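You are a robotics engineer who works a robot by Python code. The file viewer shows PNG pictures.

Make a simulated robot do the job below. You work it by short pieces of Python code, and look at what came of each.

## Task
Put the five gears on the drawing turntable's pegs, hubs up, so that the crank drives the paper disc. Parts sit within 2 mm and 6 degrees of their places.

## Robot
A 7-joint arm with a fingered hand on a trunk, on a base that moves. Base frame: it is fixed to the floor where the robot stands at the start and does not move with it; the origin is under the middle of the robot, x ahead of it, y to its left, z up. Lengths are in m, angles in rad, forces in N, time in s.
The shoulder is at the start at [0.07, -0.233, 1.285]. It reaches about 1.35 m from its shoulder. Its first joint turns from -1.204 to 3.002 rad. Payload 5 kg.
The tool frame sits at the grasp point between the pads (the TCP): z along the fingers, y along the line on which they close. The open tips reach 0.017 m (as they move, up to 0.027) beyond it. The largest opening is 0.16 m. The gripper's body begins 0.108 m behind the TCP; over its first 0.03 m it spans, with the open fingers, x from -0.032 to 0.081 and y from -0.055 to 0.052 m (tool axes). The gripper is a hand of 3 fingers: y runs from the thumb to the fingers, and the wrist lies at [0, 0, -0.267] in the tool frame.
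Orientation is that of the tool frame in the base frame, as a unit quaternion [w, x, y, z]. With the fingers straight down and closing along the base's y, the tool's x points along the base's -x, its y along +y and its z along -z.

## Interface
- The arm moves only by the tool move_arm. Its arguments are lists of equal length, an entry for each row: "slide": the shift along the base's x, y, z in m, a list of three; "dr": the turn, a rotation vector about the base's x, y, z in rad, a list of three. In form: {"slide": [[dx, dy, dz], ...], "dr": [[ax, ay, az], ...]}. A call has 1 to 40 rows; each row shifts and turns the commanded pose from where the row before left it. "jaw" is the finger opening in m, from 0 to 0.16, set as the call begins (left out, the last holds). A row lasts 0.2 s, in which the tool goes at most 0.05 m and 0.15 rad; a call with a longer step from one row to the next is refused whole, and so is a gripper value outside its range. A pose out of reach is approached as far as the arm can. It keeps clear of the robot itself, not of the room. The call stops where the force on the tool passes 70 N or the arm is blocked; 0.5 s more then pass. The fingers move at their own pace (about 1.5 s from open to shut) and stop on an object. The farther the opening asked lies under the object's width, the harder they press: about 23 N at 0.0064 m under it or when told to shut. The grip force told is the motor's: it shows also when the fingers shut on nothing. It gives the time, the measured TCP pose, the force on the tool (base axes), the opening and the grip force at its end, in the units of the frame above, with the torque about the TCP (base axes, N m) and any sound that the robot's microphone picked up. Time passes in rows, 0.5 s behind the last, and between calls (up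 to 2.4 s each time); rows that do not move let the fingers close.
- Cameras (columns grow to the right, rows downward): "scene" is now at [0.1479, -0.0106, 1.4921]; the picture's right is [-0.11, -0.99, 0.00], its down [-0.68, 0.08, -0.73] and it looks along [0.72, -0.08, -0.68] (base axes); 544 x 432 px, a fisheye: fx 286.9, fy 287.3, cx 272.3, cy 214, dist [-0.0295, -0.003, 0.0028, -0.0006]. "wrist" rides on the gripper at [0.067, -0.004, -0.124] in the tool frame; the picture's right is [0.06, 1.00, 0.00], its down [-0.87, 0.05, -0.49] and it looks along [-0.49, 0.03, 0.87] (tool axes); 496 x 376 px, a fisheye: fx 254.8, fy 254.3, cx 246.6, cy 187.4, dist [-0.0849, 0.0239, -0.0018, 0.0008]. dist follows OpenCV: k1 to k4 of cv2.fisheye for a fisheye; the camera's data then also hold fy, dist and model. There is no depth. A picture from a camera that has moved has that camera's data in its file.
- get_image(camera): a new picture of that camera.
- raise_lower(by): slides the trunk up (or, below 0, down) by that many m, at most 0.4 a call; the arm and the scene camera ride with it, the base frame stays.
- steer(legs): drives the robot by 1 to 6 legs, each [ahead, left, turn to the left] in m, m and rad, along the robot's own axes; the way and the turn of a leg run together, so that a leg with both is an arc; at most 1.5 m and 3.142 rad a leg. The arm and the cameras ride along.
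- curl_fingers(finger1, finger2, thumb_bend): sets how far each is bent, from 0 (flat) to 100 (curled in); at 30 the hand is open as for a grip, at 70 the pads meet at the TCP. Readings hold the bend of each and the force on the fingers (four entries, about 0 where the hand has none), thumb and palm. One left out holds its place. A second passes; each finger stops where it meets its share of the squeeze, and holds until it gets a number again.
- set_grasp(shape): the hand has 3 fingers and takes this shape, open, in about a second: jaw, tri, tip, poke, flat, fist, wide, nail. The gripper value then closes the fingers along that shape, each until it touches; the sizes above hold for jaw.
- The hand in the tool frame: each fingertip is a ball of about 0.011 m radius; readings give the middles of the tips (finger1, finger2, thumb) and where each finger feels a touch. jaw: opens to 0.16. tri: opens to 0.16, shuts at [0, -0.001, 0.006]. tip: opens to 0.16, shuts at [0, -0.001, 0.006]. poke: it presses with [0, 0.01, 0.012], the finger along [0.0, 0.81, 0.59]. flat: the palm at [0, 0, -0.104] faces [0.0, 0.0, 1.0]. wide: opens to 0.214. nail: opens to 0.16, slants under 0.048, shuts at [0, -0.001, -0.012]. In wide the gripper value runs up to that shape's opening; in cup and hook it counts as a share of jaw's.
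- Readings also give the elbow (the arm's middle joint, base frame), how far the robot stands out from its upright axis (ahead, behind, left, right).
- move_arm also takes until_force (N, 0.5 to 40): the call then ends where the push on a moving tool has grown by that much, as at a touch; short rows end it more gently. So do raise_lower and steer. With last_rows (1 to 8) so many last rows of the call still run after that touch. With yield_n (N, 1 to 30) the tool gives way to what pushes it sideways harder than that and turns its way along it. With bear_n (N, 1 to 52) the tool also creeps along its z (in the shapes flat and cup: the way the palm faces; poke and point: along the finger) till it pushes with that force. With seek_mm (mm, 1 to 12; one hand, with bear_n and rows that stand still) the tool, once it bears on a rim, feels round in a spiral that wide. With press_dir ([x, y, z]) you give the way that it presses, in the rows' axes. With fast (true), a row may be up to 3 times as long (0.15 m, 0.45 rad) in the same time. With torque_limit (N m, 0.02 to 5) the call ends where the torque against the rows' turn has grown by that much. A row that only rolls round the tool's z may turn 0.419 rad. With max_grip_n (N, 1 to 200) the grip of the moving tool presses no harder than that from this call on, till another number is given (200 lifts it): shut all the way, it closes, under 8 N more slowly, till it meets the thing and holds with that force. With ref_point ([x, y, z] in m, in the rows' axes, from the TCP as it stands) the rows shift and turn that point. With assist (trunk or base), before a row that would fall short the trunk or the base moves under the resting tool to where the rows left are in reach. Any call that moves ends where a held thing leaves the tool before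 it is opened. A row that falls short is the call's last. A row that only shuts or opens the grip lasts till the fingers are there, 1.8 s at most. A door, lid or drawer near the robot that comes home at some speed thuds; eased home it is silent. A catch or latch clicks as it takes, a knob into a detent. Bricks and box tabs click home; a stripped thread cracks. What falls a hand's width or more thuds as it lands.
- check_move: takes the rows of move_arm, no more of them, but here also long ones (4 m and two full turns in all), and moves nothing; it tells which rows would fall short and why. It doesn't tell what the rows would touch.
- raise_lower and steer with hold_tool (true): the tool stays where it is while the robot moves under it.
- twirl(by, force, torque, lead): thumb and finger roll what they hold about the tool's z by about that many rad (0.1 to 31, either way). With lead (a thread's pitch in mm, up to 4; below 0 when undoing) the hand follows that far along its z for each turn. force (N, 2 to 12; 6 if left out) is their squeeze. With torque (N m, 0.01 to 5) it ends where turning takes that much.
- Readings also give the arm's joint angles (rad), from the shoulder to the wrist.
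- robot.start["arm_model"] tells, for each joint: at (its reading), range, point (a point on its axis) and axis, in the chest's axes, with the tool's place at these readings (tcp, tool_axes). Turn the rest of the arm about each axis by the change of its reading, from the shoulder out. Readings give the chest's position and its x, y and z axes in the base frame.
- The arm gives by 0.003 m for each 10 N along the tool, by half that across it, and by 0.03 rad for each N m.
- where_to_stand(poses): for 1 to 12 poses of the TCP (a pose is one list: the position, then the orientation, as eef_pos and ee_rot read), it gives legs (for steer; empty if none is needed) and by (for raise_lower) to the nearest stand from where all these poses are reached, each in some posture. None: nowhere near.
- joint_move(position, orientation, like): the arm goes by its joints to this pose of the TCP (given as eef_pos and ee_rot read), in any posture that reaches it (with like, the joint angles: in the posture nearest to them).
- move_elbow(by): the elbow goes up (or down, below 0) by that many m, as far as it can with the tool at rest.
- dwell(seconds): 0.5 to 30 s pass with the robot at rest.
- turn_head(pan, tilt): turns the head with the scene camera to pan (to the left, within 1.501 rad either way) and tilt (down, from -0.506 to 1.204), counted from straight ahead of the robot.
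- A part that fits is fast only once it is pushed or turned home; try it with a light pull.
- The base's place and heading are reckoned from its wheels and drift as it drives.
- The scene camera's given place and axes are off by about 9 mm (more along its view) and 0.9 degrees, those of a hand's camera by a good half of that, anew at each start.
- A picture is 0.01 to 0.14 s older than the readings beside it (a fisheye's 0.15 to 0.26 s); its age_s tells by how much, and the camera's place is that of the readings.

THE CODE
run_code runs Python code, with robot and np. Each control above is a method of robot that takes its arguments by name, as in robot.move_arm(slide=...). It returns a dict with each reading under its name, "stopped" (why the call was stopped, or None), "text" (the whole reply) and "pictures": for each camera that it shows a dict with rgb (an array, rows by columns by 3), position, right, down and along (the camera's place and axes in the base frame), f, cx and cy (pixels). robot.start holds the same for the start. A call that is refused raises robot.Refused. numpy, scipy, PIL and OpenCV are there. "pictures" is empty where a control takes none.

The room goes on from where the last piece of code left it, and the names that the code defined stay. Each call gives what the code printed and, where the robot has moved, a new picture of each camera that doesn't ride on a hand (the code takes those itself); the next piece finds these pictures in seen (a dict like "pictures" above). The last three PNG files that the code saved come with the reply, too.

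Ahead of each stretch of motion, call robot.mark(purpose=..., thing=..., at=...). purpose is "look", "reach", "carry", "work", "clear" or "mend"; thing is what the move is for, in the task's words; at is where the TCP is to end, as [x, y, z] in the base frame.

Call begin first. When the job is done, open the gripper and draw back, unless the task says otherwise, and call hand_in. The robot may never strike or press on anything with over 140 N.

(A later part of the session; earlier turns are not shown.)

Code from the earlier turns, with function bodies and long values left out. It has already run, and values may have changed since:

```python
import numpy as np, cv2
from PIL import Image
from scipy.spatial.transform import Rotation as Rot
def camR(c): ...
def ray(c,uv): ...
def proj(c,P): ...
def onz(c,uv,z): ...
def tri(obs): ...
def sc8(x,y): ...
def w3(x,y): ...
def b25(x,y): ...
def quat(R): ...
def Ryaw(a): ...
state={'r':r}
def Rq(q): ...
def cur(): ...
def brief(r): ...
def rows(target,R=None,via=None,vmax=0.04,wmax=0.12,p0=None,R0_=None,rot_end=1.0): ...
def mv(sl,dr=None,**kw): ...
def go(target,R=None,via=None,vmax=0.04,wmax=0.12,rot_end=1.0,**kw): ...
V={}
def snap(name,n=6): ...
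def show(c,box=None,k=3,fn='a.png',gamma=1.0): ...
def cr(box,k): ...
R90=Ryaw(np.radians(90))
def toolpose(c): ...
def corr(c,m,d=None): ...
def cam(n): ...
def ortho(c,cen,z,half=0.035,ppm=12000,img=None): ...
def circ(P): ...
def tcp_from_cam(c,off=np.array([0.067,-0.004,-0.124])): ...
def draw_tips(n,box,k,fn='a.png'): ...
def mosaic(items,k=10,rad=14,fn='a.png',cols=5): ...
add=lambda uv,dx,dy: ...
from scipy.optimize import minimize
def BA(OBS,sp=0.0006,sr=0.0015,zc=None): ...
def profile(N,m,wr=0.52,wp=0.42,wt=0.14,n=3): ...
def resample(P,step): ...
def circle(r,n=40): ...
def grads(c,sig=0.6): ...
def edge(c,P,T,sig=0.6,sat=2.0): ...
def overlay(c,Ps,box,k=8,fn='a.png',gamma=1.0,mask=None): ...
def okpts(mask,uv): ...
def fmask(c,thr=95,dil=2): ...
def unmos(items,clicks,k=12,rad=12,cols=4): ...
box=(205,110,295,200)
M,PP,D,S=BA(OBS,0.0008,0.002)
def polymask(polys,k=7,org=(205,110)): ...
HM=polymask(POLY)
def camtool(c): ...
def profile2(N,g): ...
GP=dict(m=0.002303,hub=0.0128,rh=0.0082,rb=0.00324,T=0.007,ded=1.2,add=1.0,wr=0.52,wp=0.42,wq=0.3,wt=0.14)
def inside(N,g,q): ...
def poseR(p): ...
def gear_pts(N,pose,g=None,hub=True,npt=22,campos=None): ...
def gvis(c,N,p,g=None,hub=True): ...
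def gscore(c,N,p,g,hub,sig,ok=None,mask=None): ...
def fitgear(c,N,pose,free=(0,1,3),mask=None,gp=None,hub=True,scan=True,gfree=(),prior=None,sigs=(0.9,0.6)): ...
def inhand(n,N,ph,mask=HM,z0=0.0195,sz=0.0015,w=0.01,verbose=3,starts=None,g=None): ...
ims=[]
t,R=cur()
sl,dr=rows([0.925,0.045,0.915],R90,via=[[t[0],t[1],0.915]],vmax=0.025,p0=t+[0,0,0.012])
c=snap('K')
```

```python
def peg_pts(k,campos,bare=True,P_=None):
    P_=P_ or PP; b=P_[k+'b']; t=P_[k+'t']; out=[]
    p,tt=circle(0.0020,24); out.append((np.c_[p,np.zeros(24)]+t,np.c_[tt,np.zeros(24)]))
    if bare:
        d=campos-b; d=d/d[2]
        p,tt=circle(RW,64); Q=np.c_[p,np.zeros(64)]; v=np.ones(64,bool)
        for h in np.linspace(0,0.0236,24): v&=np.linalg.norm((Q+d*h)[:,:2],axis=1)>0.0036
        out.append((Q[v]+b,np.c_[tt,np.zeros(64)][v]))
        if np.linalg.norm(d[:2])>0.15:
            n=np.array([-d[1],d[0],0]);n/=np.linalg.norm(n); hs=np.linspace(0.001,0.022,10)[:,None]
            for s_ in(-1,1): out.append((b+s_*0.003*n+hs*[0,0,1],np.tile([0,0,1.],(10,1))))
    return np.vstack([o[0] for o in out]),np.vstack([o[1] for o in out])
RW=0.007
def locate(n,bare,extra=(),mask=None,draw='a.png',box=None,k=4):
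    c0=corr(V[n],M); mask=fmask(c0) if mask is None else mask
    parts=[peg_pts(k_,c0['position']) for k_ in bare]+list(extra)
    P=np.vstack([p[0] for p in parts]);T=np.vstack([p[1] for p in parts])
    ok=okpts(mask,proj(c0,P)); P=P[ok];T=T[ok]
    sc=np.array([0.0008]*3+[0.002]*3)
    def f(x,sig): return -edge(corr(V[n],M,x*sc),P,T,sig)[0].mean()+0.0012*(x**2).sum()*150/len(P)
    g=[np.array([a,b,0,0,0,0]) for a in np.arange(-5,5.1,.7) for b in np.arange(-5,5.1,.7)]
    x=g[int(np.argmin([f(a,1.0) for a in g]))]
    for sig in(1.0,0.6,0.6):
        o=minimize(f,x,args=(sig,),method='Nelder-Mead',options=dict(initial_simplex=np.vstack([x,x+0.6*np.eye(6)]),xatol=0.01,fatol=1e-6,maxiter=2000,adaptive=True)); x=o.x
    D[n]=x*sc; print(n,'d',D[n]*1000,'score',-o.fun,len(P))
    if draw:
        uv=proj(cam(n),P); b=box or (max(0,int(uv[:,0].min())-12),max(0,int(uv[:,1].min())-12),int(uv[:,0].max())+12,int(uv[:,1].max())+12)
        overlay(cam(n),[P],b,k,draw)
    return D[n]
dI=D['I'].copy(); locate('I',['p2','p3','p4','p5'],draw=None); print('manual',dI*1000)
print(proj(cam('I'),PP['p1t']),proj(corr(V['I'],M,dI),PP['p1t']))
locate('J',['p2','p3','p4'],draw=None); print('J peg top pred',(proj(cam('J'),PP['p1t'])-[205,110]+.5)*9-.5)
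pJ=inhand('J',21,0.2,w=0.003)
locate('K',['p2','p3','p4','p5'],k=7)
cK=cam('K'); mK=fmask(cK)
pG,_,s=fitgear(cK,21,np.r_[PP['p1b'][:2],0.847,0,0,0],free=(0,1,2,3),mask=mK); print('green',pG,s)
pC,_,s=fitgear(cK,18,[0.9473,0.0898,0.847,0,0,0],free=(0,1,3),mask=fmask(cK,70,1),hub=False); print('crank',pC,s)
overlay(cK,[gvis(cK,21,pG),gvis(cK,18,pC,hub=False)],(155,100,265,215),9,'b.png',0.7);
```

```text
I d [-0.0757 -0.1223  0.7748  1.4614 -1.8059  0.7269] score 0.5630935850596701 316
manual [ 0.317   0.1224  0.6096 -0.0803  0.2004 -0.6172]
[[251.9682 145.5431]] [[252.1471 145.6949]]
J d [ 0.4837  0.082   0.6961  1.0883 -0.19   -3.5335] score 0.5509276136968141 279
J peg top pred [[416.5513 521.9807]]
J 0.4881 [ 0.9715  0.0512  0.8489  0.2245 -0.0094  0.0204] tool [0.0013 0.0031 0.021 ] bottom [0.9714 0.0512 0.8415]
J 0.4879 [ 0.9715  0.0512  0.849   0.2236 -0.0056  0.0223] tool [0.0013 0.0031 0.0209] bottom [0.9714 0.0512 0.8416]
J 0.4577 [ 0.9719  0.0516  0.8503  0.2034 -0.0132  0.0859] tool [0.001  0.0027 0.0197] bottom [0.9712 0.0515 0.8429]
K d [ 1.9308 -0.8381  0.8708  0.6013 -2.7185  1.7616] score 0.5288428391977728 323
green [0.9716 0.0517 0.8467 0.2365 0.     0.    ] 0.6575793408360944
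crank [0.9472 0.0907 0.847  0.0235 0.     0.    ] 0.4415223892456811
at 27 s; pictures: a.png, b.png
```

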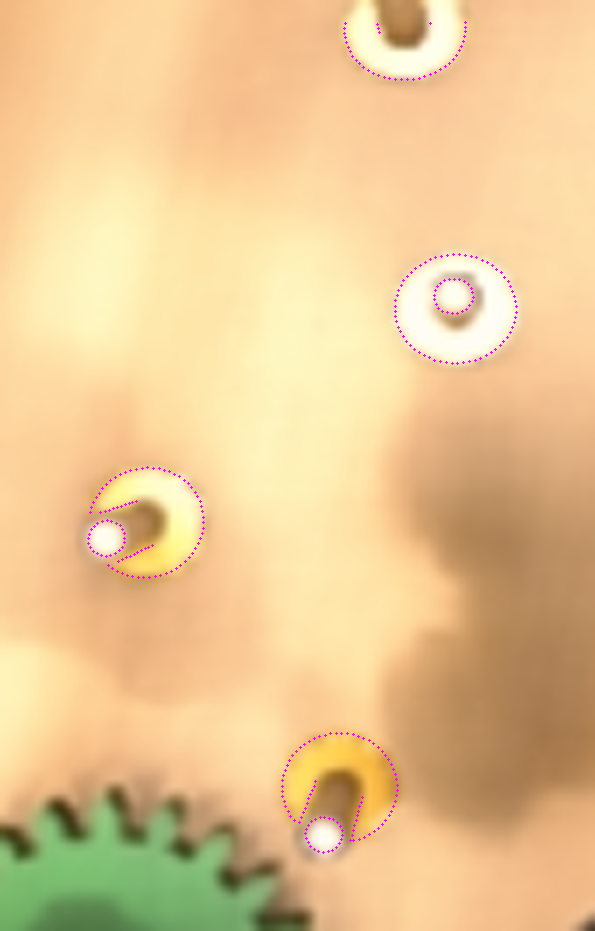

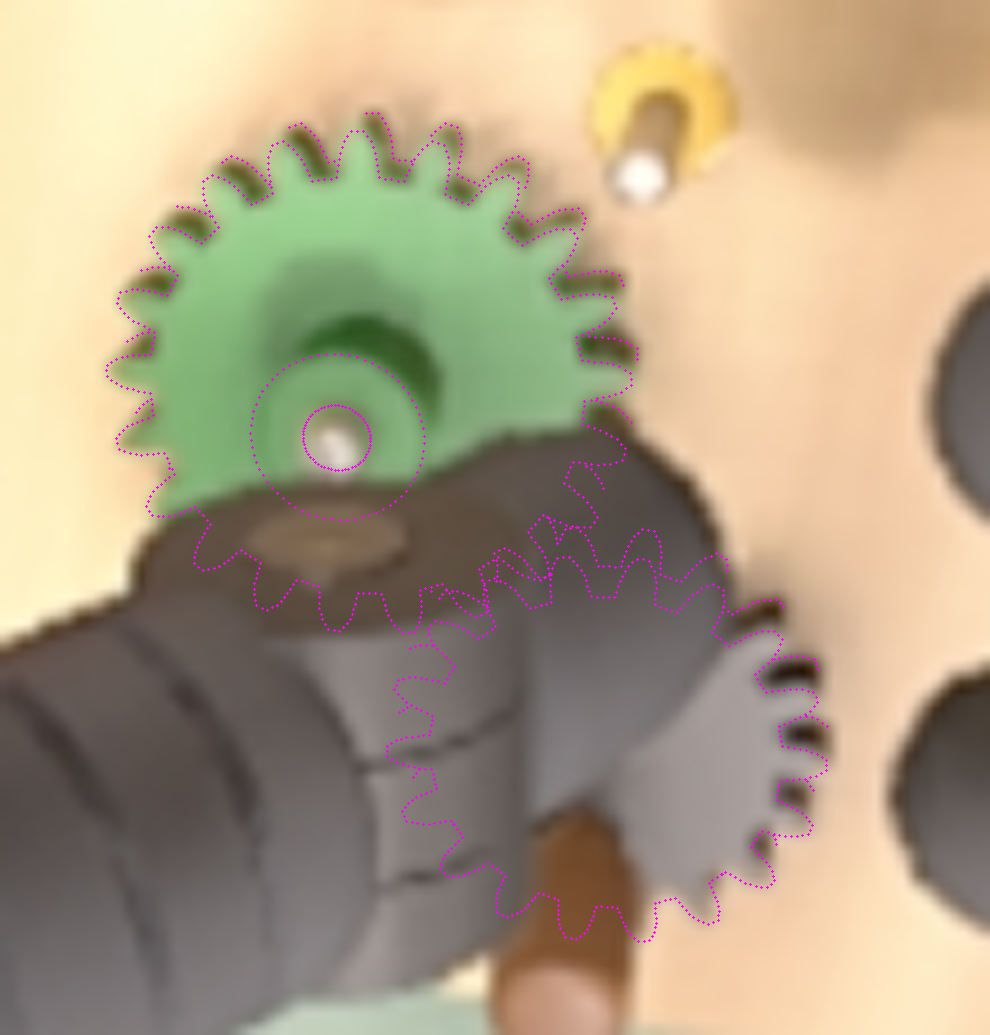

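```python
def dmask(c):
    a=c['avg']; wh=(a.min(2)>225).astype(np.uint8); wh=cv2.morphologyEx(wh,cv2.MORPH_OPEN,np.ones((7,7),np.uint8))
    return cv2.dilate(wh,np.ones((5,5),np.uint8))==0
ims=[]
for n in 'ABH':
    c=cam(n); m_=dmask(c); 
    if n in 'AB': m_[143:,80:132]=False
    for N in (42,):
        p,g,s=fitgear(c,N,[0.9125,-0.1362,0.847,0,0,0],mask=m_,hub=False); print(n,N,p,s,np.linalg.norm(p[:2]-PP['p5b'][:2])*2/(N+18))
    u=proj(c,p[:3])[0].astype(int); bx=(u[0]-58,max(0,u[1]-58),u[0]+58,max(0,u[1]-58)+116)
    ims.append(overlay(c,[gvis(c,N,p,hub=False)],bx,6,None,0.7,m_))
pDisc=p
Image.fromarray(np.hstack(ims[1:])).save('a.png')
TR={}
for k,N,n,xy in [('y',12,'C',PP['hy'][:2]),('y',12,'H',PP['hy'][:2]),('r',24,'H',[0.6865,-0.2315]),('r',24,'D',[0.6865,-0.2315]),('b',15,'D',PP['hb'][:2]),('o',18,'C',PP['ho'][:2])]:
    c=cam(n)
    if k=='r' and n=='H': xy=onz(c,(403.9,1.5),0.843)[0][:2]
    if k=='r' and n=='D': xy=TR['r'][:2]
    p,g,s=fitgear(c,N,np.r_[xy,0.8304,0,0,0],mask=fmask(c)); TR[k]=p; print(k,n,p,s)
def meshphase(pa,Na,cb,Nb):
    th=np.arctan2(cb[1]-pa[1],cb[0]-pa[0]); a=(pa[3]-th)*Na/(2*np.pi)
    return (th+np.pi+(0.5-a)*2*np.pi/Nb)%(2*np.pi/Nb)
def wrap(a,N): return (a+np.pi/N)%(2*np.pi/N)-np.pi/N
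print('green wanted',meshphase(pC,18,PP['p1b'],21))
pa,Na=pG,21
for k,N,pk in [('y',12,'p2'),('r',24,'p3'),('b',15,'p4'),('o',18,'p5')]:
    ph=meshphase(pa,Na,PP[pk+'b'],N); print(k,ph,'turn',np.degrees(wrap(ph-TR[k][3],N))); pa,Na=np.r_[PP[pk+'b'],ph],N
print('orange by disc',meshphase(pDisc,42,PP['p5b'],18),'mismatch deg',np.degrees(wrap(meshphase(pDisc,42,PP['p5b'],18)-ph,18)))
```

```text
A 42 [ 0.9147 -0.1377  0.847   0.1543  0.      0.    ] 0.6236515183861285 0.002318323206869298
B 42 [ 0.9127 -0.1363  0.847   0.0061  0.      0.    ] 0.5679484577305887 0.0023031353569060013
H 42 [ 0.9148 -0.1369  0.847   0.0078  0.      0.    ] 0.6853861229517576 0.002292777439045948
y C [ 0.6626 -0.1054  0.8304  0.1085  0.      0.    ] 0.7024472529709014
y H [ 0.6626 -0.1057  0.8304  0.1081  0.      0.    ] 0.7416153968641251
r H [ 0.6854 -0.2321  0.8304  0.0007  0.      0.    ] 0.737380956267396
r D [ 0.6848 -0.2325  0.8304 -0.0095  0.      0.    ] 0.7011007074545792
b D [ 0.7601 -0.1957  0.8304  0.3097  0.      0.    ] 0.5852925991048569
o C [ 0.6778 -0.1622  0.8304  0.1168  0.      0.    ] 0.6984600312552205
green wanted 0.1767800352151745
y 0.14941647100405786 turn 2.3678437950383304
r 0.22872951714013745 turn -1.3507270392770034
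b 0.3363266588594474 turn 1.5259950663539694
o 0.20060816093020067 turn 4.8002100279768
orange by disc 0.21340094682449995 mismatch deg 0.7329726399578409
at 27 s; pictures: a.png
```

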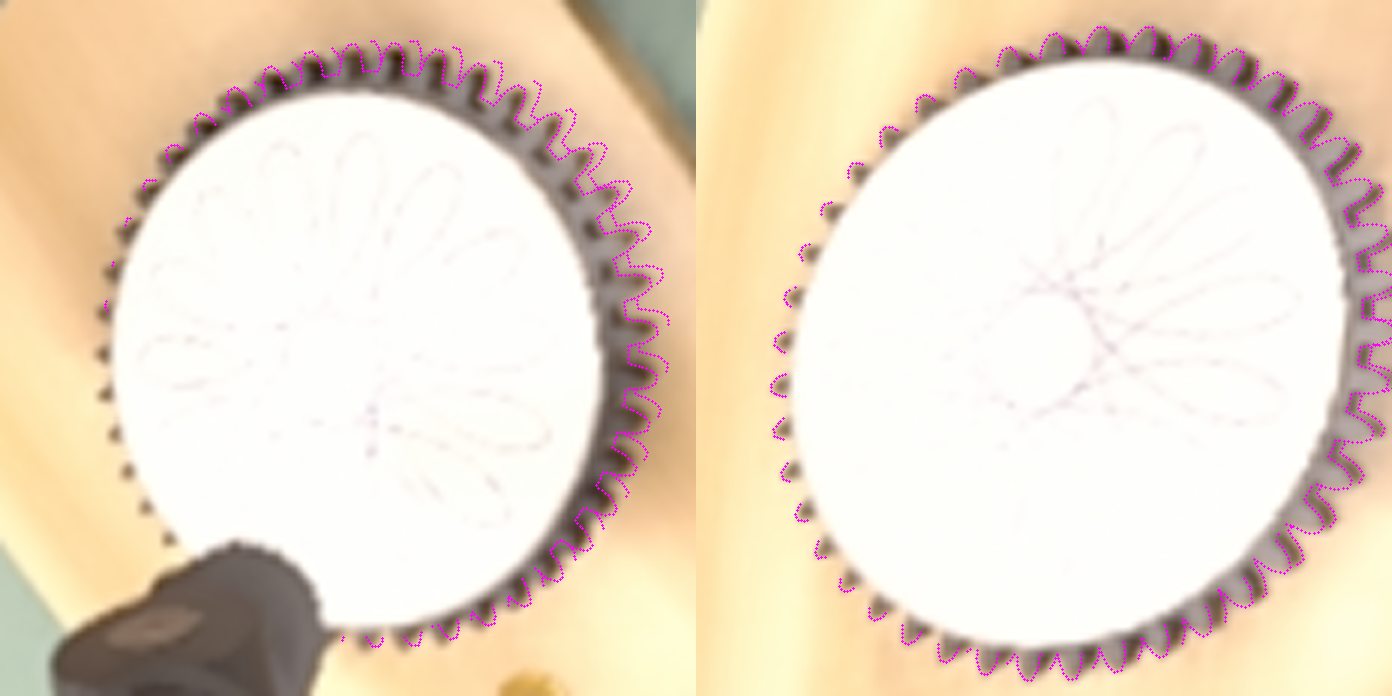

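```python
cH=cam('H');cK=cam('K');cD=cam('D');cC=cam('C');cB=cam('B')
print(tri([(cK,w3(1176,207)),(cD,w3(512,682)),(cC,w3(600,593)),(cB,w3(897,283))]))
print(tri([(cK,w3(1443,299)),(cH,w3(1229,518)),(cB,w3(1217,30))]))
for z in (0.83,0.835): print(onz(cC,[w3(1224,100),w3(1214,250),w3(1190,420),w3(1170,500)],z), onz(cH,[w3(1303,100),w3(1290,250),w3(1245,470)],z))
Image.fromarray(np.hstack([ortho(cC,[0.69,-0.15],0.833,0.1,3500),ortho(cH,[0.69,-0.15],0.833,0.1,3500)])).save('a.png')
```

```text
(array([ 0.7924, -0.0403,  0.8324]), [array([ 0.1, -1.5]), array([ 0.7, -0.7]), array([0.3, 0.4]), array([0.7, 1.9])])
(array([ 0.6293, -0.0491,  0.8335]), [array([-0. , -0.1]), array([-0.4,  0.2]), array([ 0.3, -0.4])])
[[ 0.6325 -0.2052  0.83  ]
 [ 0.6306 -0.1594  0.83  ]
 [ 0.6271 -0.108   0.83  ]
 [ 0.6265 -0.0819  0.83  ]] [[ 0.6315 -0.2183  0.83  ]
 [ 0.6293 -0.1574  0.83  ]
 [ 0.6254 -0.0688  0.83  ]]
[[ 0.636  -0.2038  0.835 ]
 [ 0.6342 -0.1593  0.835 ]
 [ 0.6308 -0.1093  0.835 ]
 [ 0.6302 -0.084   0.835 ]] [[ 0.6359 -0.2165  0.835 ]
 [ 0.6337 -0.157   0.835 ]
 [ 0.6299 -0.0704  0.835 ]]
at 27 s; pictures: a.png
```

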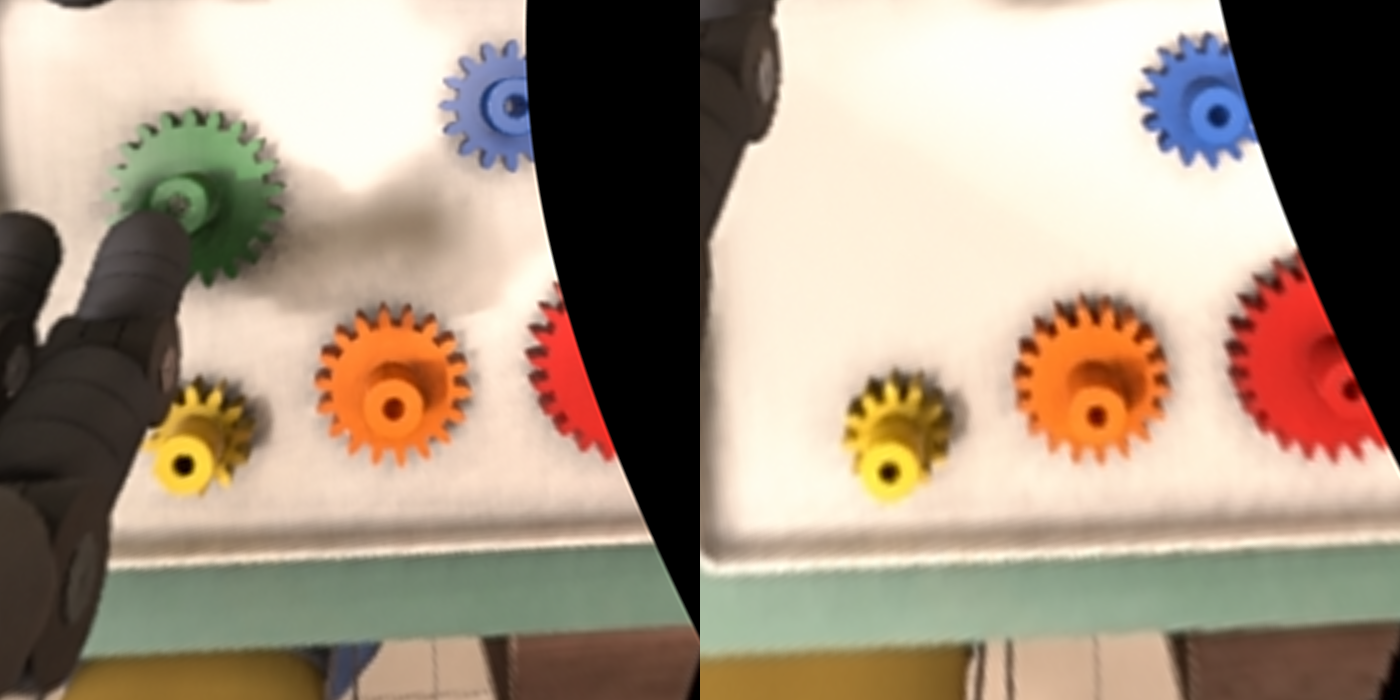

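```python
GOFF=np.array([0.0013,0.0028,0.0208])   # gear face centre in the tool frame when gripped
def pre(k,R=R90,h=0.02): return np.r_[TR[k][:2],0.8304]-R@GOFF+[0,0,h]
tg=pre('y')
robot.mark(purpose="reach",thing="yellow gear",at=list(pre('y',h=0)))
go(tg,R90,via=[[0.76,-0.04,0.92],[tg[0],tg[1],0.92]],jaw=0.017)
c=snap('L'); show(c)
def seegear(n,k,N,fn='b.png'):
    c=corr(V[n],M); m_=fmask(c,dil=1); best=None
    for dx in(-.002,0,.002):
        for dy in(-.002,0,.002):
            s=gscore(c,N,TR[k]+[dx,dy,0,0,0,0],GP,True,0.9,None,m_)[0]
            if best is None or s>best[0]: best=(s,TR[k]+[dx,dy,0,0,0,0])
    p,_,s=fitgear(c,N,best[1],mask=m_); p2,_,s2=fitgear(c,N,p,free=(0,1,2,3),mask=m_,scan=False)
    t,R=camtool(c); print('z fixed',p,round(s,3),'tool',R.T@(p[:3]-t)); print('z free ',p2,round(s2,3),'tool',R.T@(p2[:3]-t),'tcp by cam',t)
    overlay(c,[gvis(c,N,p2)],(200,105,300,205),8,fn,0.7,m_); return p,p2,t,R
pL=seegear('L','y',12)
```

```text
{'stopped': None, 'time': 29.7, 'eef_pos': [0.666, -0.1025, 0.8722], 'ee_rot': [-0.001, 0.707, -0.707, 0.002], 'wrist_force': [-0.2, -0.6, -0.3], 'wrist_torque': [0.02, -0.02, -0.01], 'width': 0.0165, 'gripper_force': 0.0, 'finger forces': [0.1, 0.0, 0.0, 0.0, 0.0, 0.0], 'fingertips': [[0.0155, 0.0192, 0.007], [-0.0156, 0.0194, 0.0064], [0.0002, -0.0197, 0.0052]], 'joint angles': [1.899, 0.642, -2.136, 2.382, -1.136, -0.08, 0.082]}
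  EXTRA: ["joints allow a turn about the tool's z of: [2.967, -2.967]"]
z fixed [ 0.6628 -0.105   0.8304  0.1099  0.      0.    ] 0.605 tool [0.0042 0.0024 0.0438]
z free  [ 0.6627 -0.1043  0.8282  0.1094  0.      0.    ] 0.605 tool [0.0035 0.0024 0.046 ] tcp by cam [ 0.6649 -0.1013  0.8742]
at 30 s; pictures: scene, a.png, b.png
```

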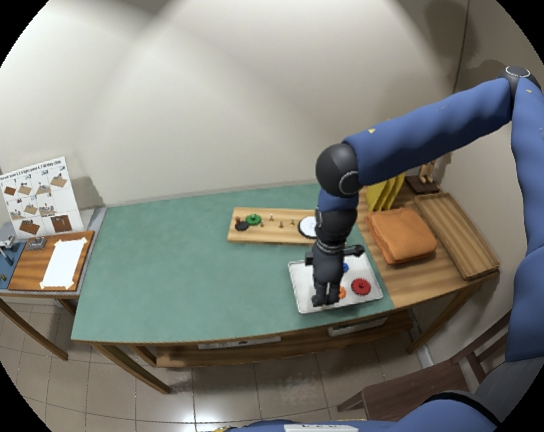

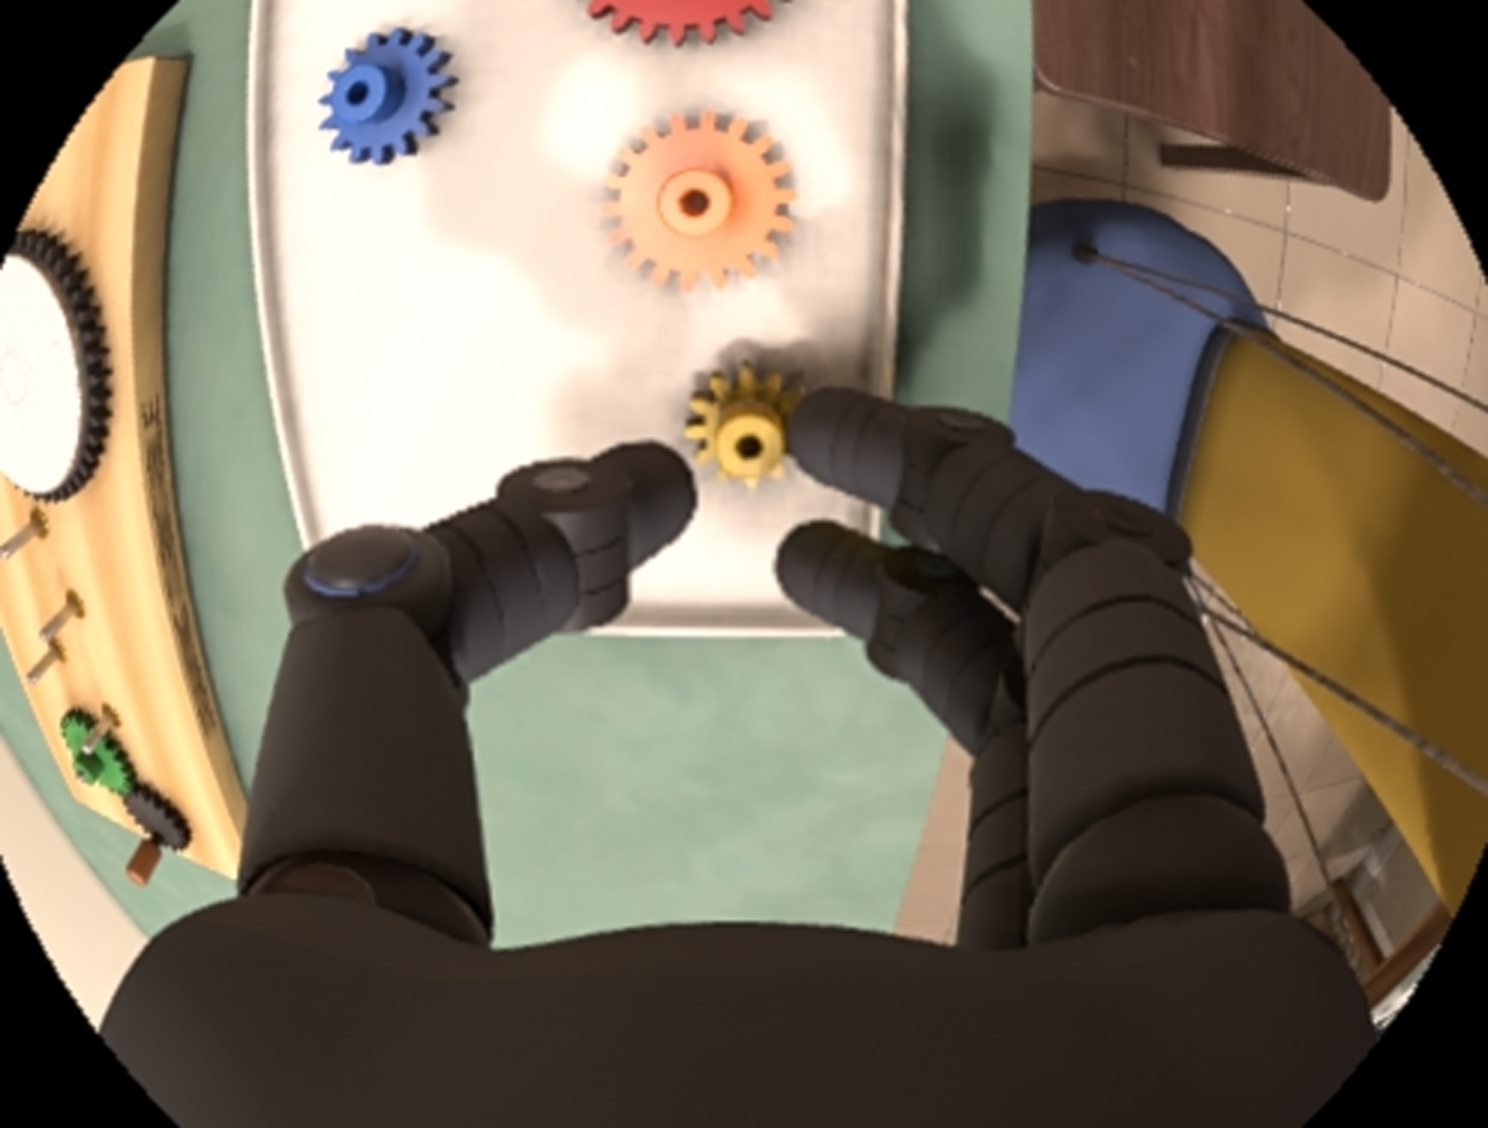

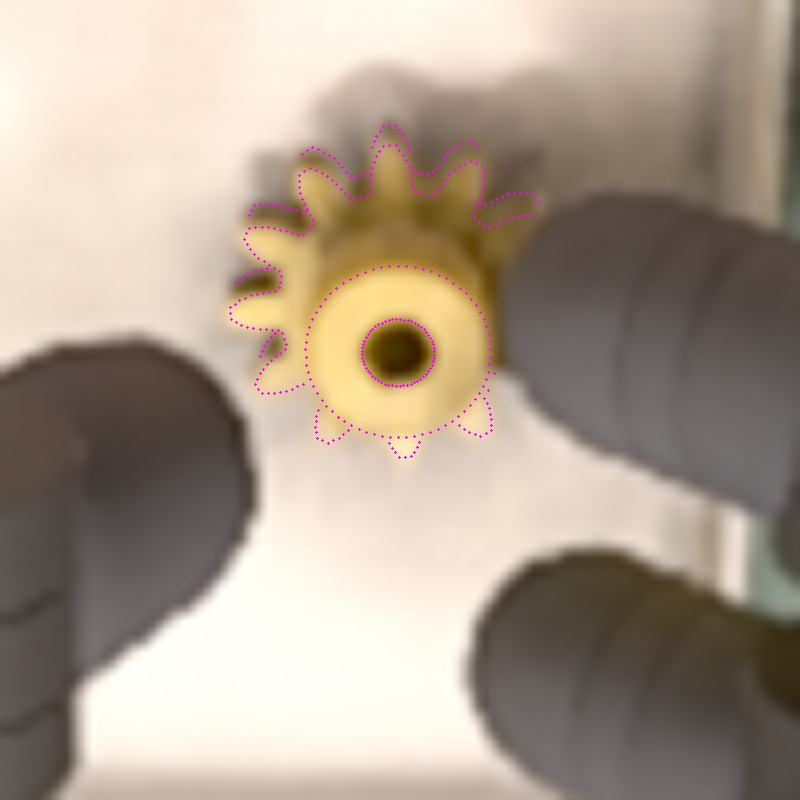

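```python
NT={'g':21,'y':12,'r':24,'b':15,'o':18}
def gpart(n,N,p,hub=True):
    c=corr(V[n],M); P,T,v=gear_pts(N,p,GP,hub,npt=14,campos=c['position']); return P[v],T[v]
def locate2(n,parts,mask=None,draw='a.png',k=4):
    return locate(n,[],extra=parts,mask=mask,draw=draw,k=k)
for n,ks in (('E','bor'),('F2','bor'),('G','bor'),('L','ybor')):
    locate2(n,[gpart(n,NT[k],TR[k]) for k in ks],draw='a.png' if n=='L' else None)
    t,R=camtool(cam(n)); print('   tcp',t,'eef',V[n]['r']['eef_pos'])
print(R.T@(TR['y'][:3]-t))
```

```text
E d [ 0.3105 -0.4311  0.1794 -2.5695 -1.1748 -2.2978] score 0.5835142721062774 981
   tcp [ 0.7364 -0.1016  0.8518] eef [0.7362, -0.1023, 0.8495]
F2 d [ 0.2622  0.225   1.1916 -1.8109 -0.4483 -0.3491] score 0.6117645085838179 990
   tcp [ 0.7355 -0.1017  0.8523] eef [0.7349, -0.1029, 0.8505]
G d [-0.5743  0.1134 -0.0648 -1.3701 -0.6077 -0.4567] score 0.6151162021979364 1012
   tcp [ 0.7355 -0.1014  0.8608] eef [0.7349, -0.1025, 0.8602]
L d [-1.2292  0.1838 -0.527  -2.2689 -5.516   0.553 ] score 0.6226671600418437 1217
   tcp [ 0.6644 -0.1014  0.8735] eef [0.666, -0.1025, 0.8722]
[0.0047 0.0023 0.0431]
at 30 s; pictures: a.png
```

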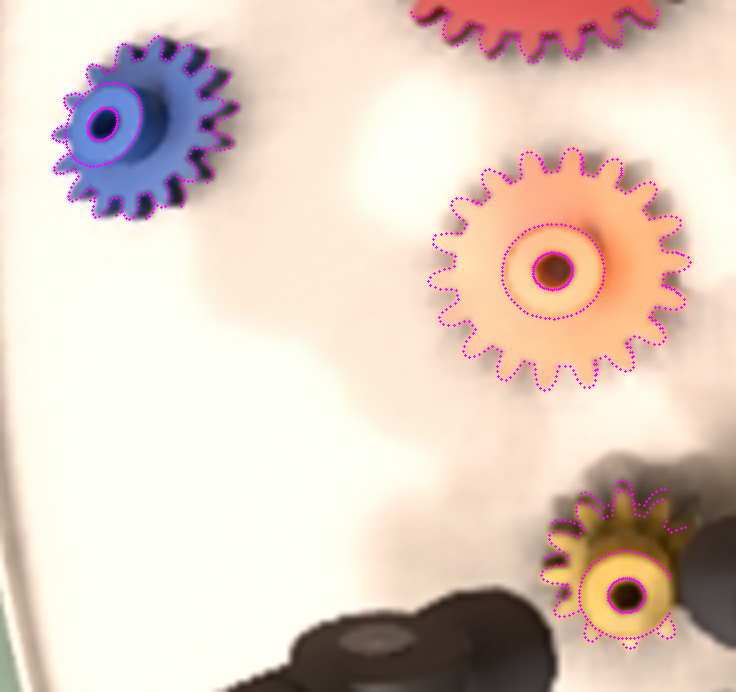

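```python
def descend(d,guard=2.5):
    d=np.array(d,float); w=np.array([.18,.22,.2,.15,.1,.07,.05,.03]); wl=np.array([.4,.4,.2,0,0,0,0,0])
    return mv(np.c_[wl*d[0],wl*d[1],w*d[2]].tolist(),until_force=guard)
robot.mark(purpose="reach",thing="yellow gear",at=[0.666,-0.1055,0.8505])
r=descend([0.0003,-0.0033,-0.0217])
c=snap('M'); show(c,(170,100,340,220),8,'a.png')
locate2('M',[gpart('M',NT[k],TR[k]) for k in 'ybor'],draw=None); t,R=camtool(cam('M')); print(t,R.T@(TR['y'][:3]-t))
```

```text
{'stopped': None, 'time': 31.5, 'eef_pos': [0.6664, -0.1056, 0.851], 'ee_rot': [-0.001, 0.707, -0.707, 0.002], 'wrist_force': [-0.4, 1.6, 0.4], 'wrist_torque': [0.01, -0.02, 0.01], 'width': 0.0165, 'gripper_force': 0.0, 'finger forces': [0.0, 0.1, 0.0, 0.0, 0.0, 0.1], 'fingertips': [[0.0155, 0.0192, 0.007], [-0.0156, 0.0194, 0.0064], [0.0002, -0.0197, 0.0052]], 'joint angles': [1.868, 0.641, -2.161, 2.367, -1.119, -0.119, 0.061]}
  EXTRA: ["joints allow a turn about the tool's z of: [2.967, -2.967]"]
M d [-1.934  -0.5751  1.1069 -4.972  -6.8726  1.4731] score 0.6417125504043735 1149
[ 0.6653 -0.1057  0.8529] [0.0002 0.0029 0.0224]
at 32 s; pictures: scene, a.png
```

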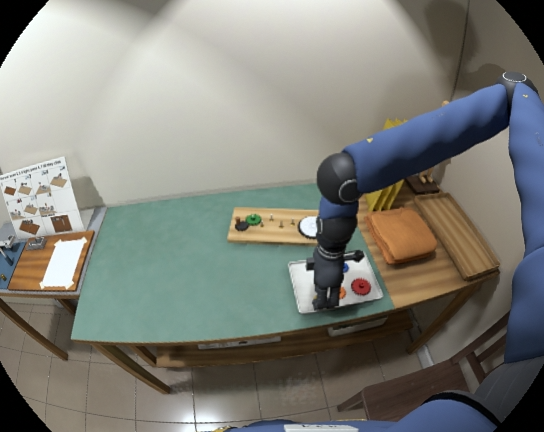

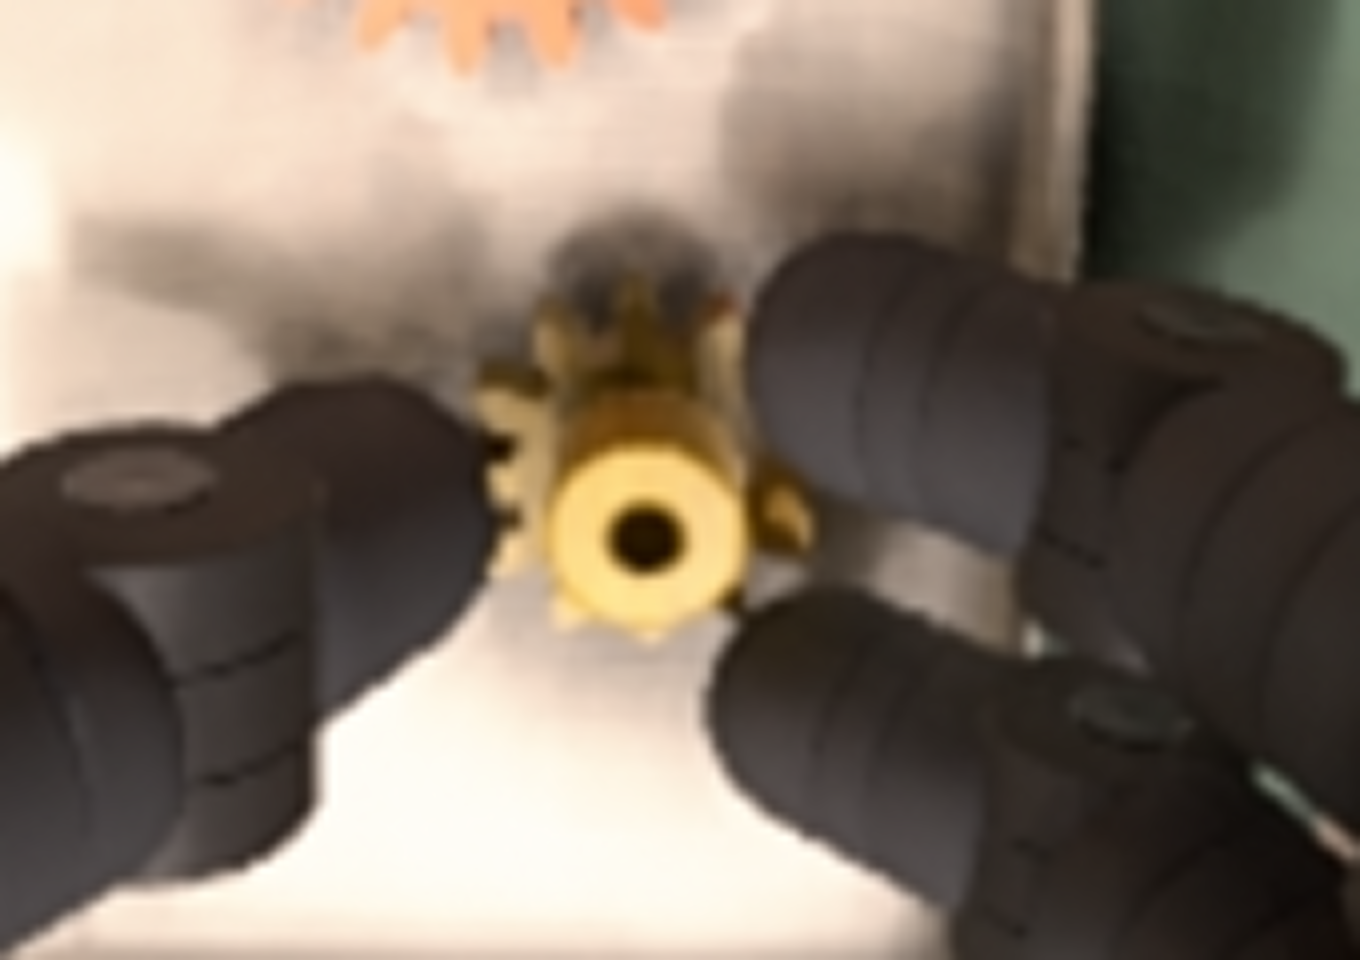

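```python
mv([[0,0.0008,-0.0009]]+[[0,0,0]]*4,jaw=0.0,max_grip_n=10)
robot.mark(purpose="carry",thing="yellow gear",at=[0.666,-0.105,0.862])
if state['r']['width']>0.001:
    mv([[0,0,0.001],[0,0,0.003],[0,0,0.006]])
c=snap('N'); show(c,(170,100,340,220),8,'a.png')
```

```text
{'stopped': None, 'time': 33.0, 'eef_pos': [0.6647, -0.105, 0.8509], 'ee_rot': [0.001, 0.707, -0.707, 0.0], 'wrist_force': [-1.0, -1.0, 4.5], 'wrist_torque': [-0.02, 0.11, 0.01], 'width': 0.0053, 'gripper_force': 10.2, 'finger forces': [3.9, 3.9, 0.0, 0.0, 6.6, 0.0], 'fingertips': [[0.0145, 0.0132, 0.0061], [-0.0146, 0.0132, 0.0064], [-0.0001, -0.0132, 0.0037]], 'joint angles': [1.868, 0.641, -2.159, 2.363, -1.119, -0.112, 0.058]}
  EXTRA: ['mean force: [-0.77, -0.27, 3.16]', 'touch: [[0.0121, 0.0111, 0.0168], [-0.0122, 0.0111, 0.0165], [0.0004, -0.0044, 0.0063]]', "joints allow a turn about the tool's z of: [2.967, -2.967]"]
{'stopped': None, 'time': 34.0, 'eef_pos': [0.6665, -0.1058, 0.8595], 'ee_rot': [0.0, -0.707, 0.707, -0.001], 'wrist_force': [0.4, -0.3, -1.4], 'wrist_torque': [-0.01, -0.01, 0.0], 'width': 0.0041, 'gripper_force': 9.6, 'finger forces': [4.8, 5.1, 0.0, 0.1, 6.7, 0.0], 'fingertips': [[0.0146, 0.0109, 0.0059], [-0.0145, 0.0111, 0.0065], [0.0001, -0.0106, 0.0043]], 'joint angles': [1.881, 0.644, -2.149, 2.372, -1.127, -0.099, 0.066]}
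  EXTRA: ['touch: [[0.0068, 0.0075, 0.0053], [-0.0083, 0.0077, 0.0055], [-0.0002, -0.0027, 0.0057]]', "joints allow a turn about the tool's z of: [2.967, -2.967]"]
at 34 s; pictures: scene, a.png
```

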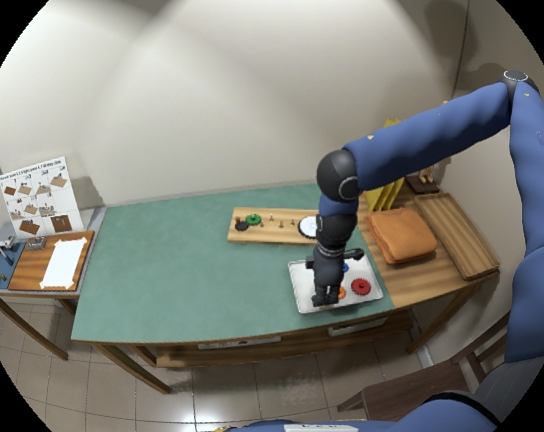

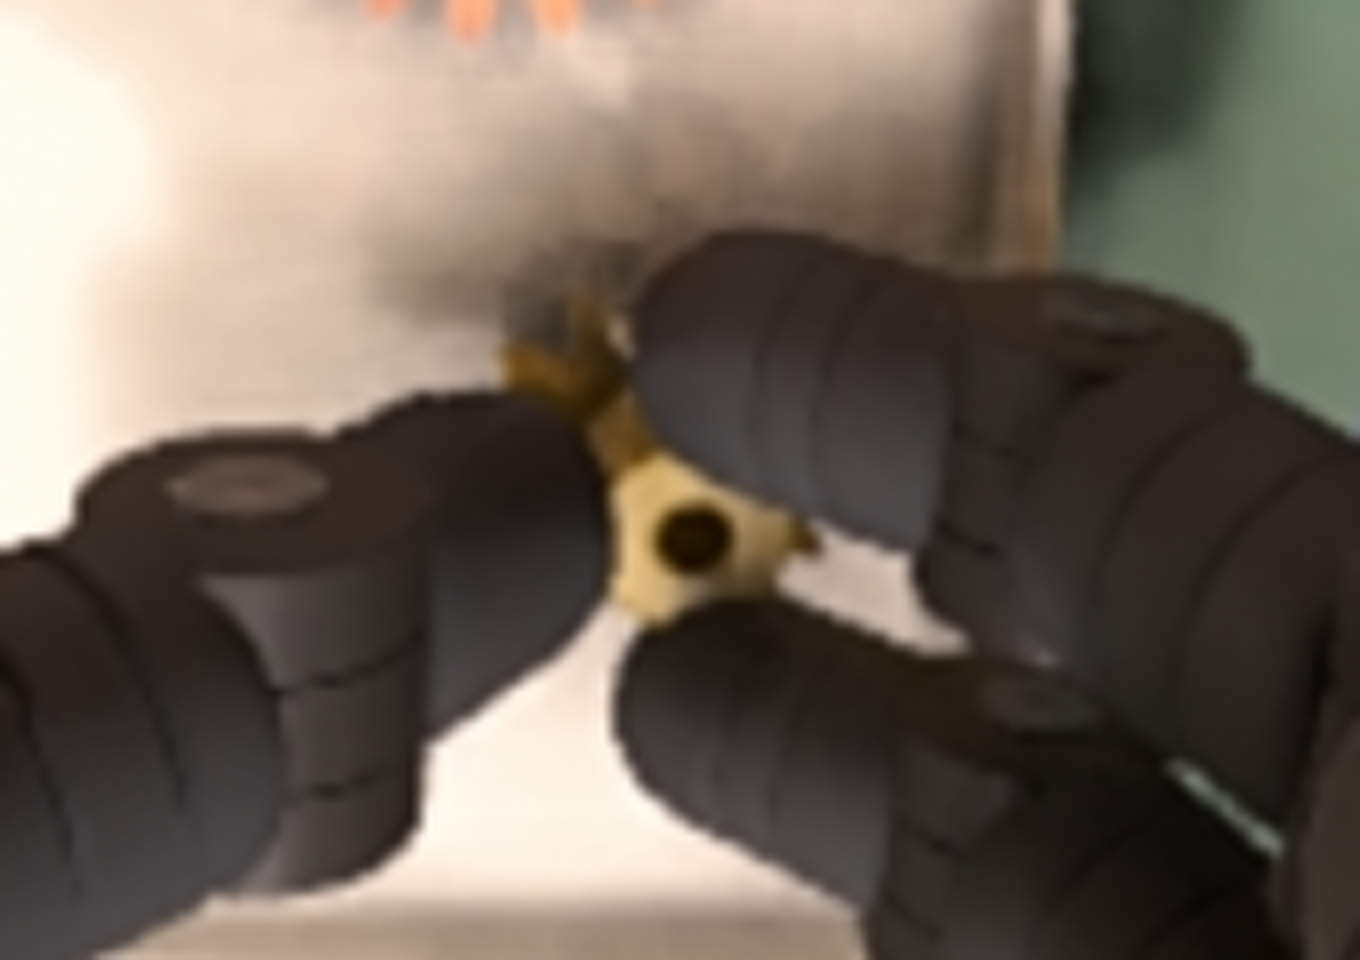

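```python
def colmask(c,dil=1):
    # True where not finger: fingers are dark and grey
    a=cv2.GaussianBlur(c['avg'],(0,0),0.6); mx=a.max(2); mn=a.min(2)
    f=((mx<110)&((mx-mn)<0.33*mx+2)&(a[...,1]<=np.maximum(a[...,0],a[...,2])+1)).astype(np.uint8)
    f=cv2.morphologyEx(f,cv2.MORPH_OPEN,np.ones((7,7),np.uint8)); f=cv2.morphologyEx(f,cv2.MORPH_CLOSE,np.ones((3,3),np.uint8))
    return cv2.dilate(f,cv2.getStructuringElement(cv2.MORPH_ELLIPSE,(2*dil+1,2*dil+1)))==0
POLY_N=[[(-200,330),(0,335),(60,285),(130,260),(200,255),(255,290),(292,350),(297,410),(275,470),(200,520),(130,585),(90,700),(-200,700)],
      [(300,210),(325,160),(380,118),(460,118),(560,150),(800,160),(800,700),(320,700),(285,560),(288,480),(330,455),(400,425),(470,430),(560,450),(560,400),(490,378),(440,365),(380,335),(320,285)]]
HN=polymask(POLY_N)
def inhand2(n,N,ph,mask,z0=0.021,sz=0.001,w=0.003,tilts=((0,0),(0,-0.1),(0,-0.2),(0,0.08)),dphs=(-0.1,0,0.1),hubuv=None,st=0.12,verbose=4):
    c=cam(n); t,R=camtool(c); best=[]
    pr=lambda p:w*(((R.T@(p[:3]-t))[2]-z0)/sz)**2+w*0.3*(p[4]**2+p[5]**2)/st**2
    for tx,ty in tilts:
        for dph in dphs:
            h=onz(c,hubuv,t[2]-z0+GP['hub'])[0]; p0=np.r_[0,0,0,ph+dph,tx,ty]; p0[:3]=h-poseR(p0)@[0,0,GP['hub']]
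            p,g_,s=fitgear(c,N,p0,free=(0,1,2,3,4,5),mask=mask,scan=False,prior=pr); best.append((s,p))
    best.sort(key=lambda a:-a[0])
    for s,p in best[:verbose]: print(n,round(s,4),p,'tool',R.T@(p[:3]-t),'bottom',p[:3]+poseR(p)@[0,0,-GP['T']])
    return best[0][1]
fz=cr((170,100),8)
pN=inhand2('N',12,0.0,HN,hubuv=fz(693,537))
overlay(cam('N'),[gvis(cam('N'),12,pN)],box,11,'a.png',0.55,HN);
```

```text
N 0.6767 [ 0.6611 -0.1045  0.84    0.0231 -0.0352 -0.0988] tool [0.0005 0.0051 0.0219] bottom [ 0.6618 -0.1048  0.8327]
N 0.6766 [ 0.6611 -0.1046  0.8401  0.0243 -0.0357 -0.1007] tool [0.0005 0.0051 0.0218] bottom [ 0.6618 -0.1048  0.8328]
N 0.6723 [ 0.6612 -0.1045  0.8401  0.0301 -0.0155 -0.1126] tool [0.0004 0.005  0.0218] bottom [ 0.662  -0.1046  0.8327]
N 0.6718 [ 0.6612 -0.1045  0.84    0.0286 -0.0202 -0.1143] tool [0.0005 0.005  0.0218] bottom [ 0.662  -0.1047  0.8327]
at 34 s; pictures: a.png
```

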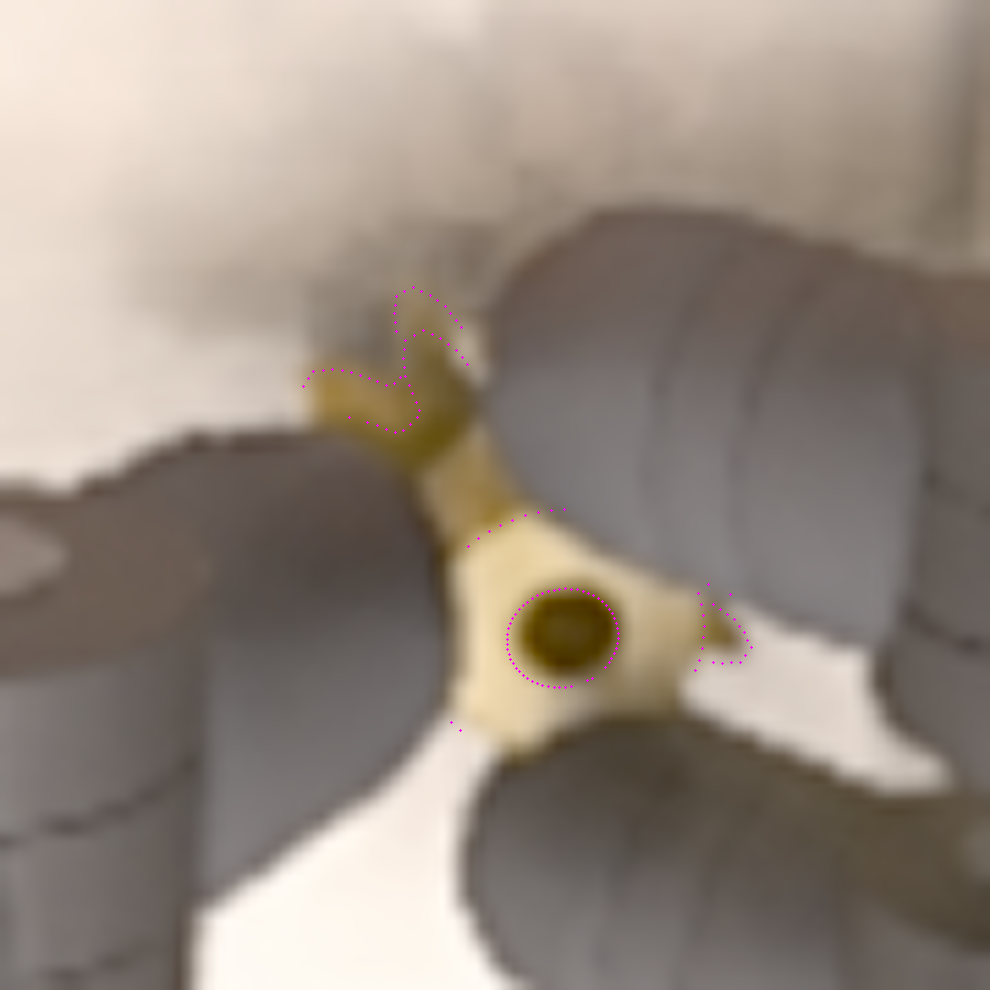

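```python
def plan(n,p,N,peg,ph,gap=0.010,comp=0.6):
    t,R=camtool(cam(n)); bt=R.T@(p[:3]+poseR(p)@[0,0,-GP['T']]-t)
    # lean of the gear relative to the hand
    ax=R.T@poseR(p)[:,2]; axw=poseR(p)[:,2]; hz=-R[:,2]
    want=(1-comp)*hz+comp*axw; want/=np.linalg.norm(want)
    rv=np.cross(want,[0,0,1.]); Rt=Rot.from_rotvec(rv).as_matrix()
    dy=wrap(ph-p[3],N); dR=Rot.from_rotvec([0,0,dy]).as_matrix()@Rt
    Rn=dR@R; tn=PP[peg+'t']+[0,0,gap]-Rn@bt
    print('turn',np.degrees(dy),'lean',rv,'shift',tn-t)
    return tn,Rn,tn-t,Rot.from_matrix(dR).as_rotvec()
phY=meshphase(pG,21,PP['p2b'],12)
tn,Rn,_,_=plan('N',pN,12,'p2',phY,comp=0.7)
tn[2]-=0.001
robot.mark(purpose="carry",thing="yellow gear",at=list(tn))
t,_=cur()
go(tn,Rn,via=[[t[0],t[1],0.93],[tn[0]-0.04,tn[1]-0.02,0.94]],vmax=0.04)
c=snap('O'); show(c); show(c,box,11,'b.png',0.55)
```

```text
turn 7.235472669926044 lean [ 0.0215  0.0696 -0.    ] shift [0.2843 0.1297 0.0401]
{'stopped': None, 'time': 36.8, 'eef_pos': [0.9507, 0.0237, 0.9014], 'ee_rot': [0.015, 0.748, -0.662, -0.035], 'wrist_force': [-0.1, 1.1, -0.1], 'wrist_torque': [0.0, -0.02, -0.01], 'width': 0.0041, 'gripper_force': 10.2, 'finger forces': [4.8, 4.9, 0.0, 0.1, 6.5, 0.1], 'fingertips': [[0.0146, 0.0109, 0.0059], [-0.0145, 0.0111, 0.0065], [0.0001, -0.0106, 0.0043]], 'joint angles': [1.873, 0.314, -2.105, 1.607, -1.122, 0.34, -0.414]}
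  EXTRA: ['touch: [[0.0068, 0.0079, 0.0043], [-0.0073, 0.008, 0.0064], [-0.0002, -0.0024, 0.0045]]', "joints allow a turn about the tool's z of: [3.491, -2.793]"]
at 37 s; pictures: scene, a.png, b.png
```

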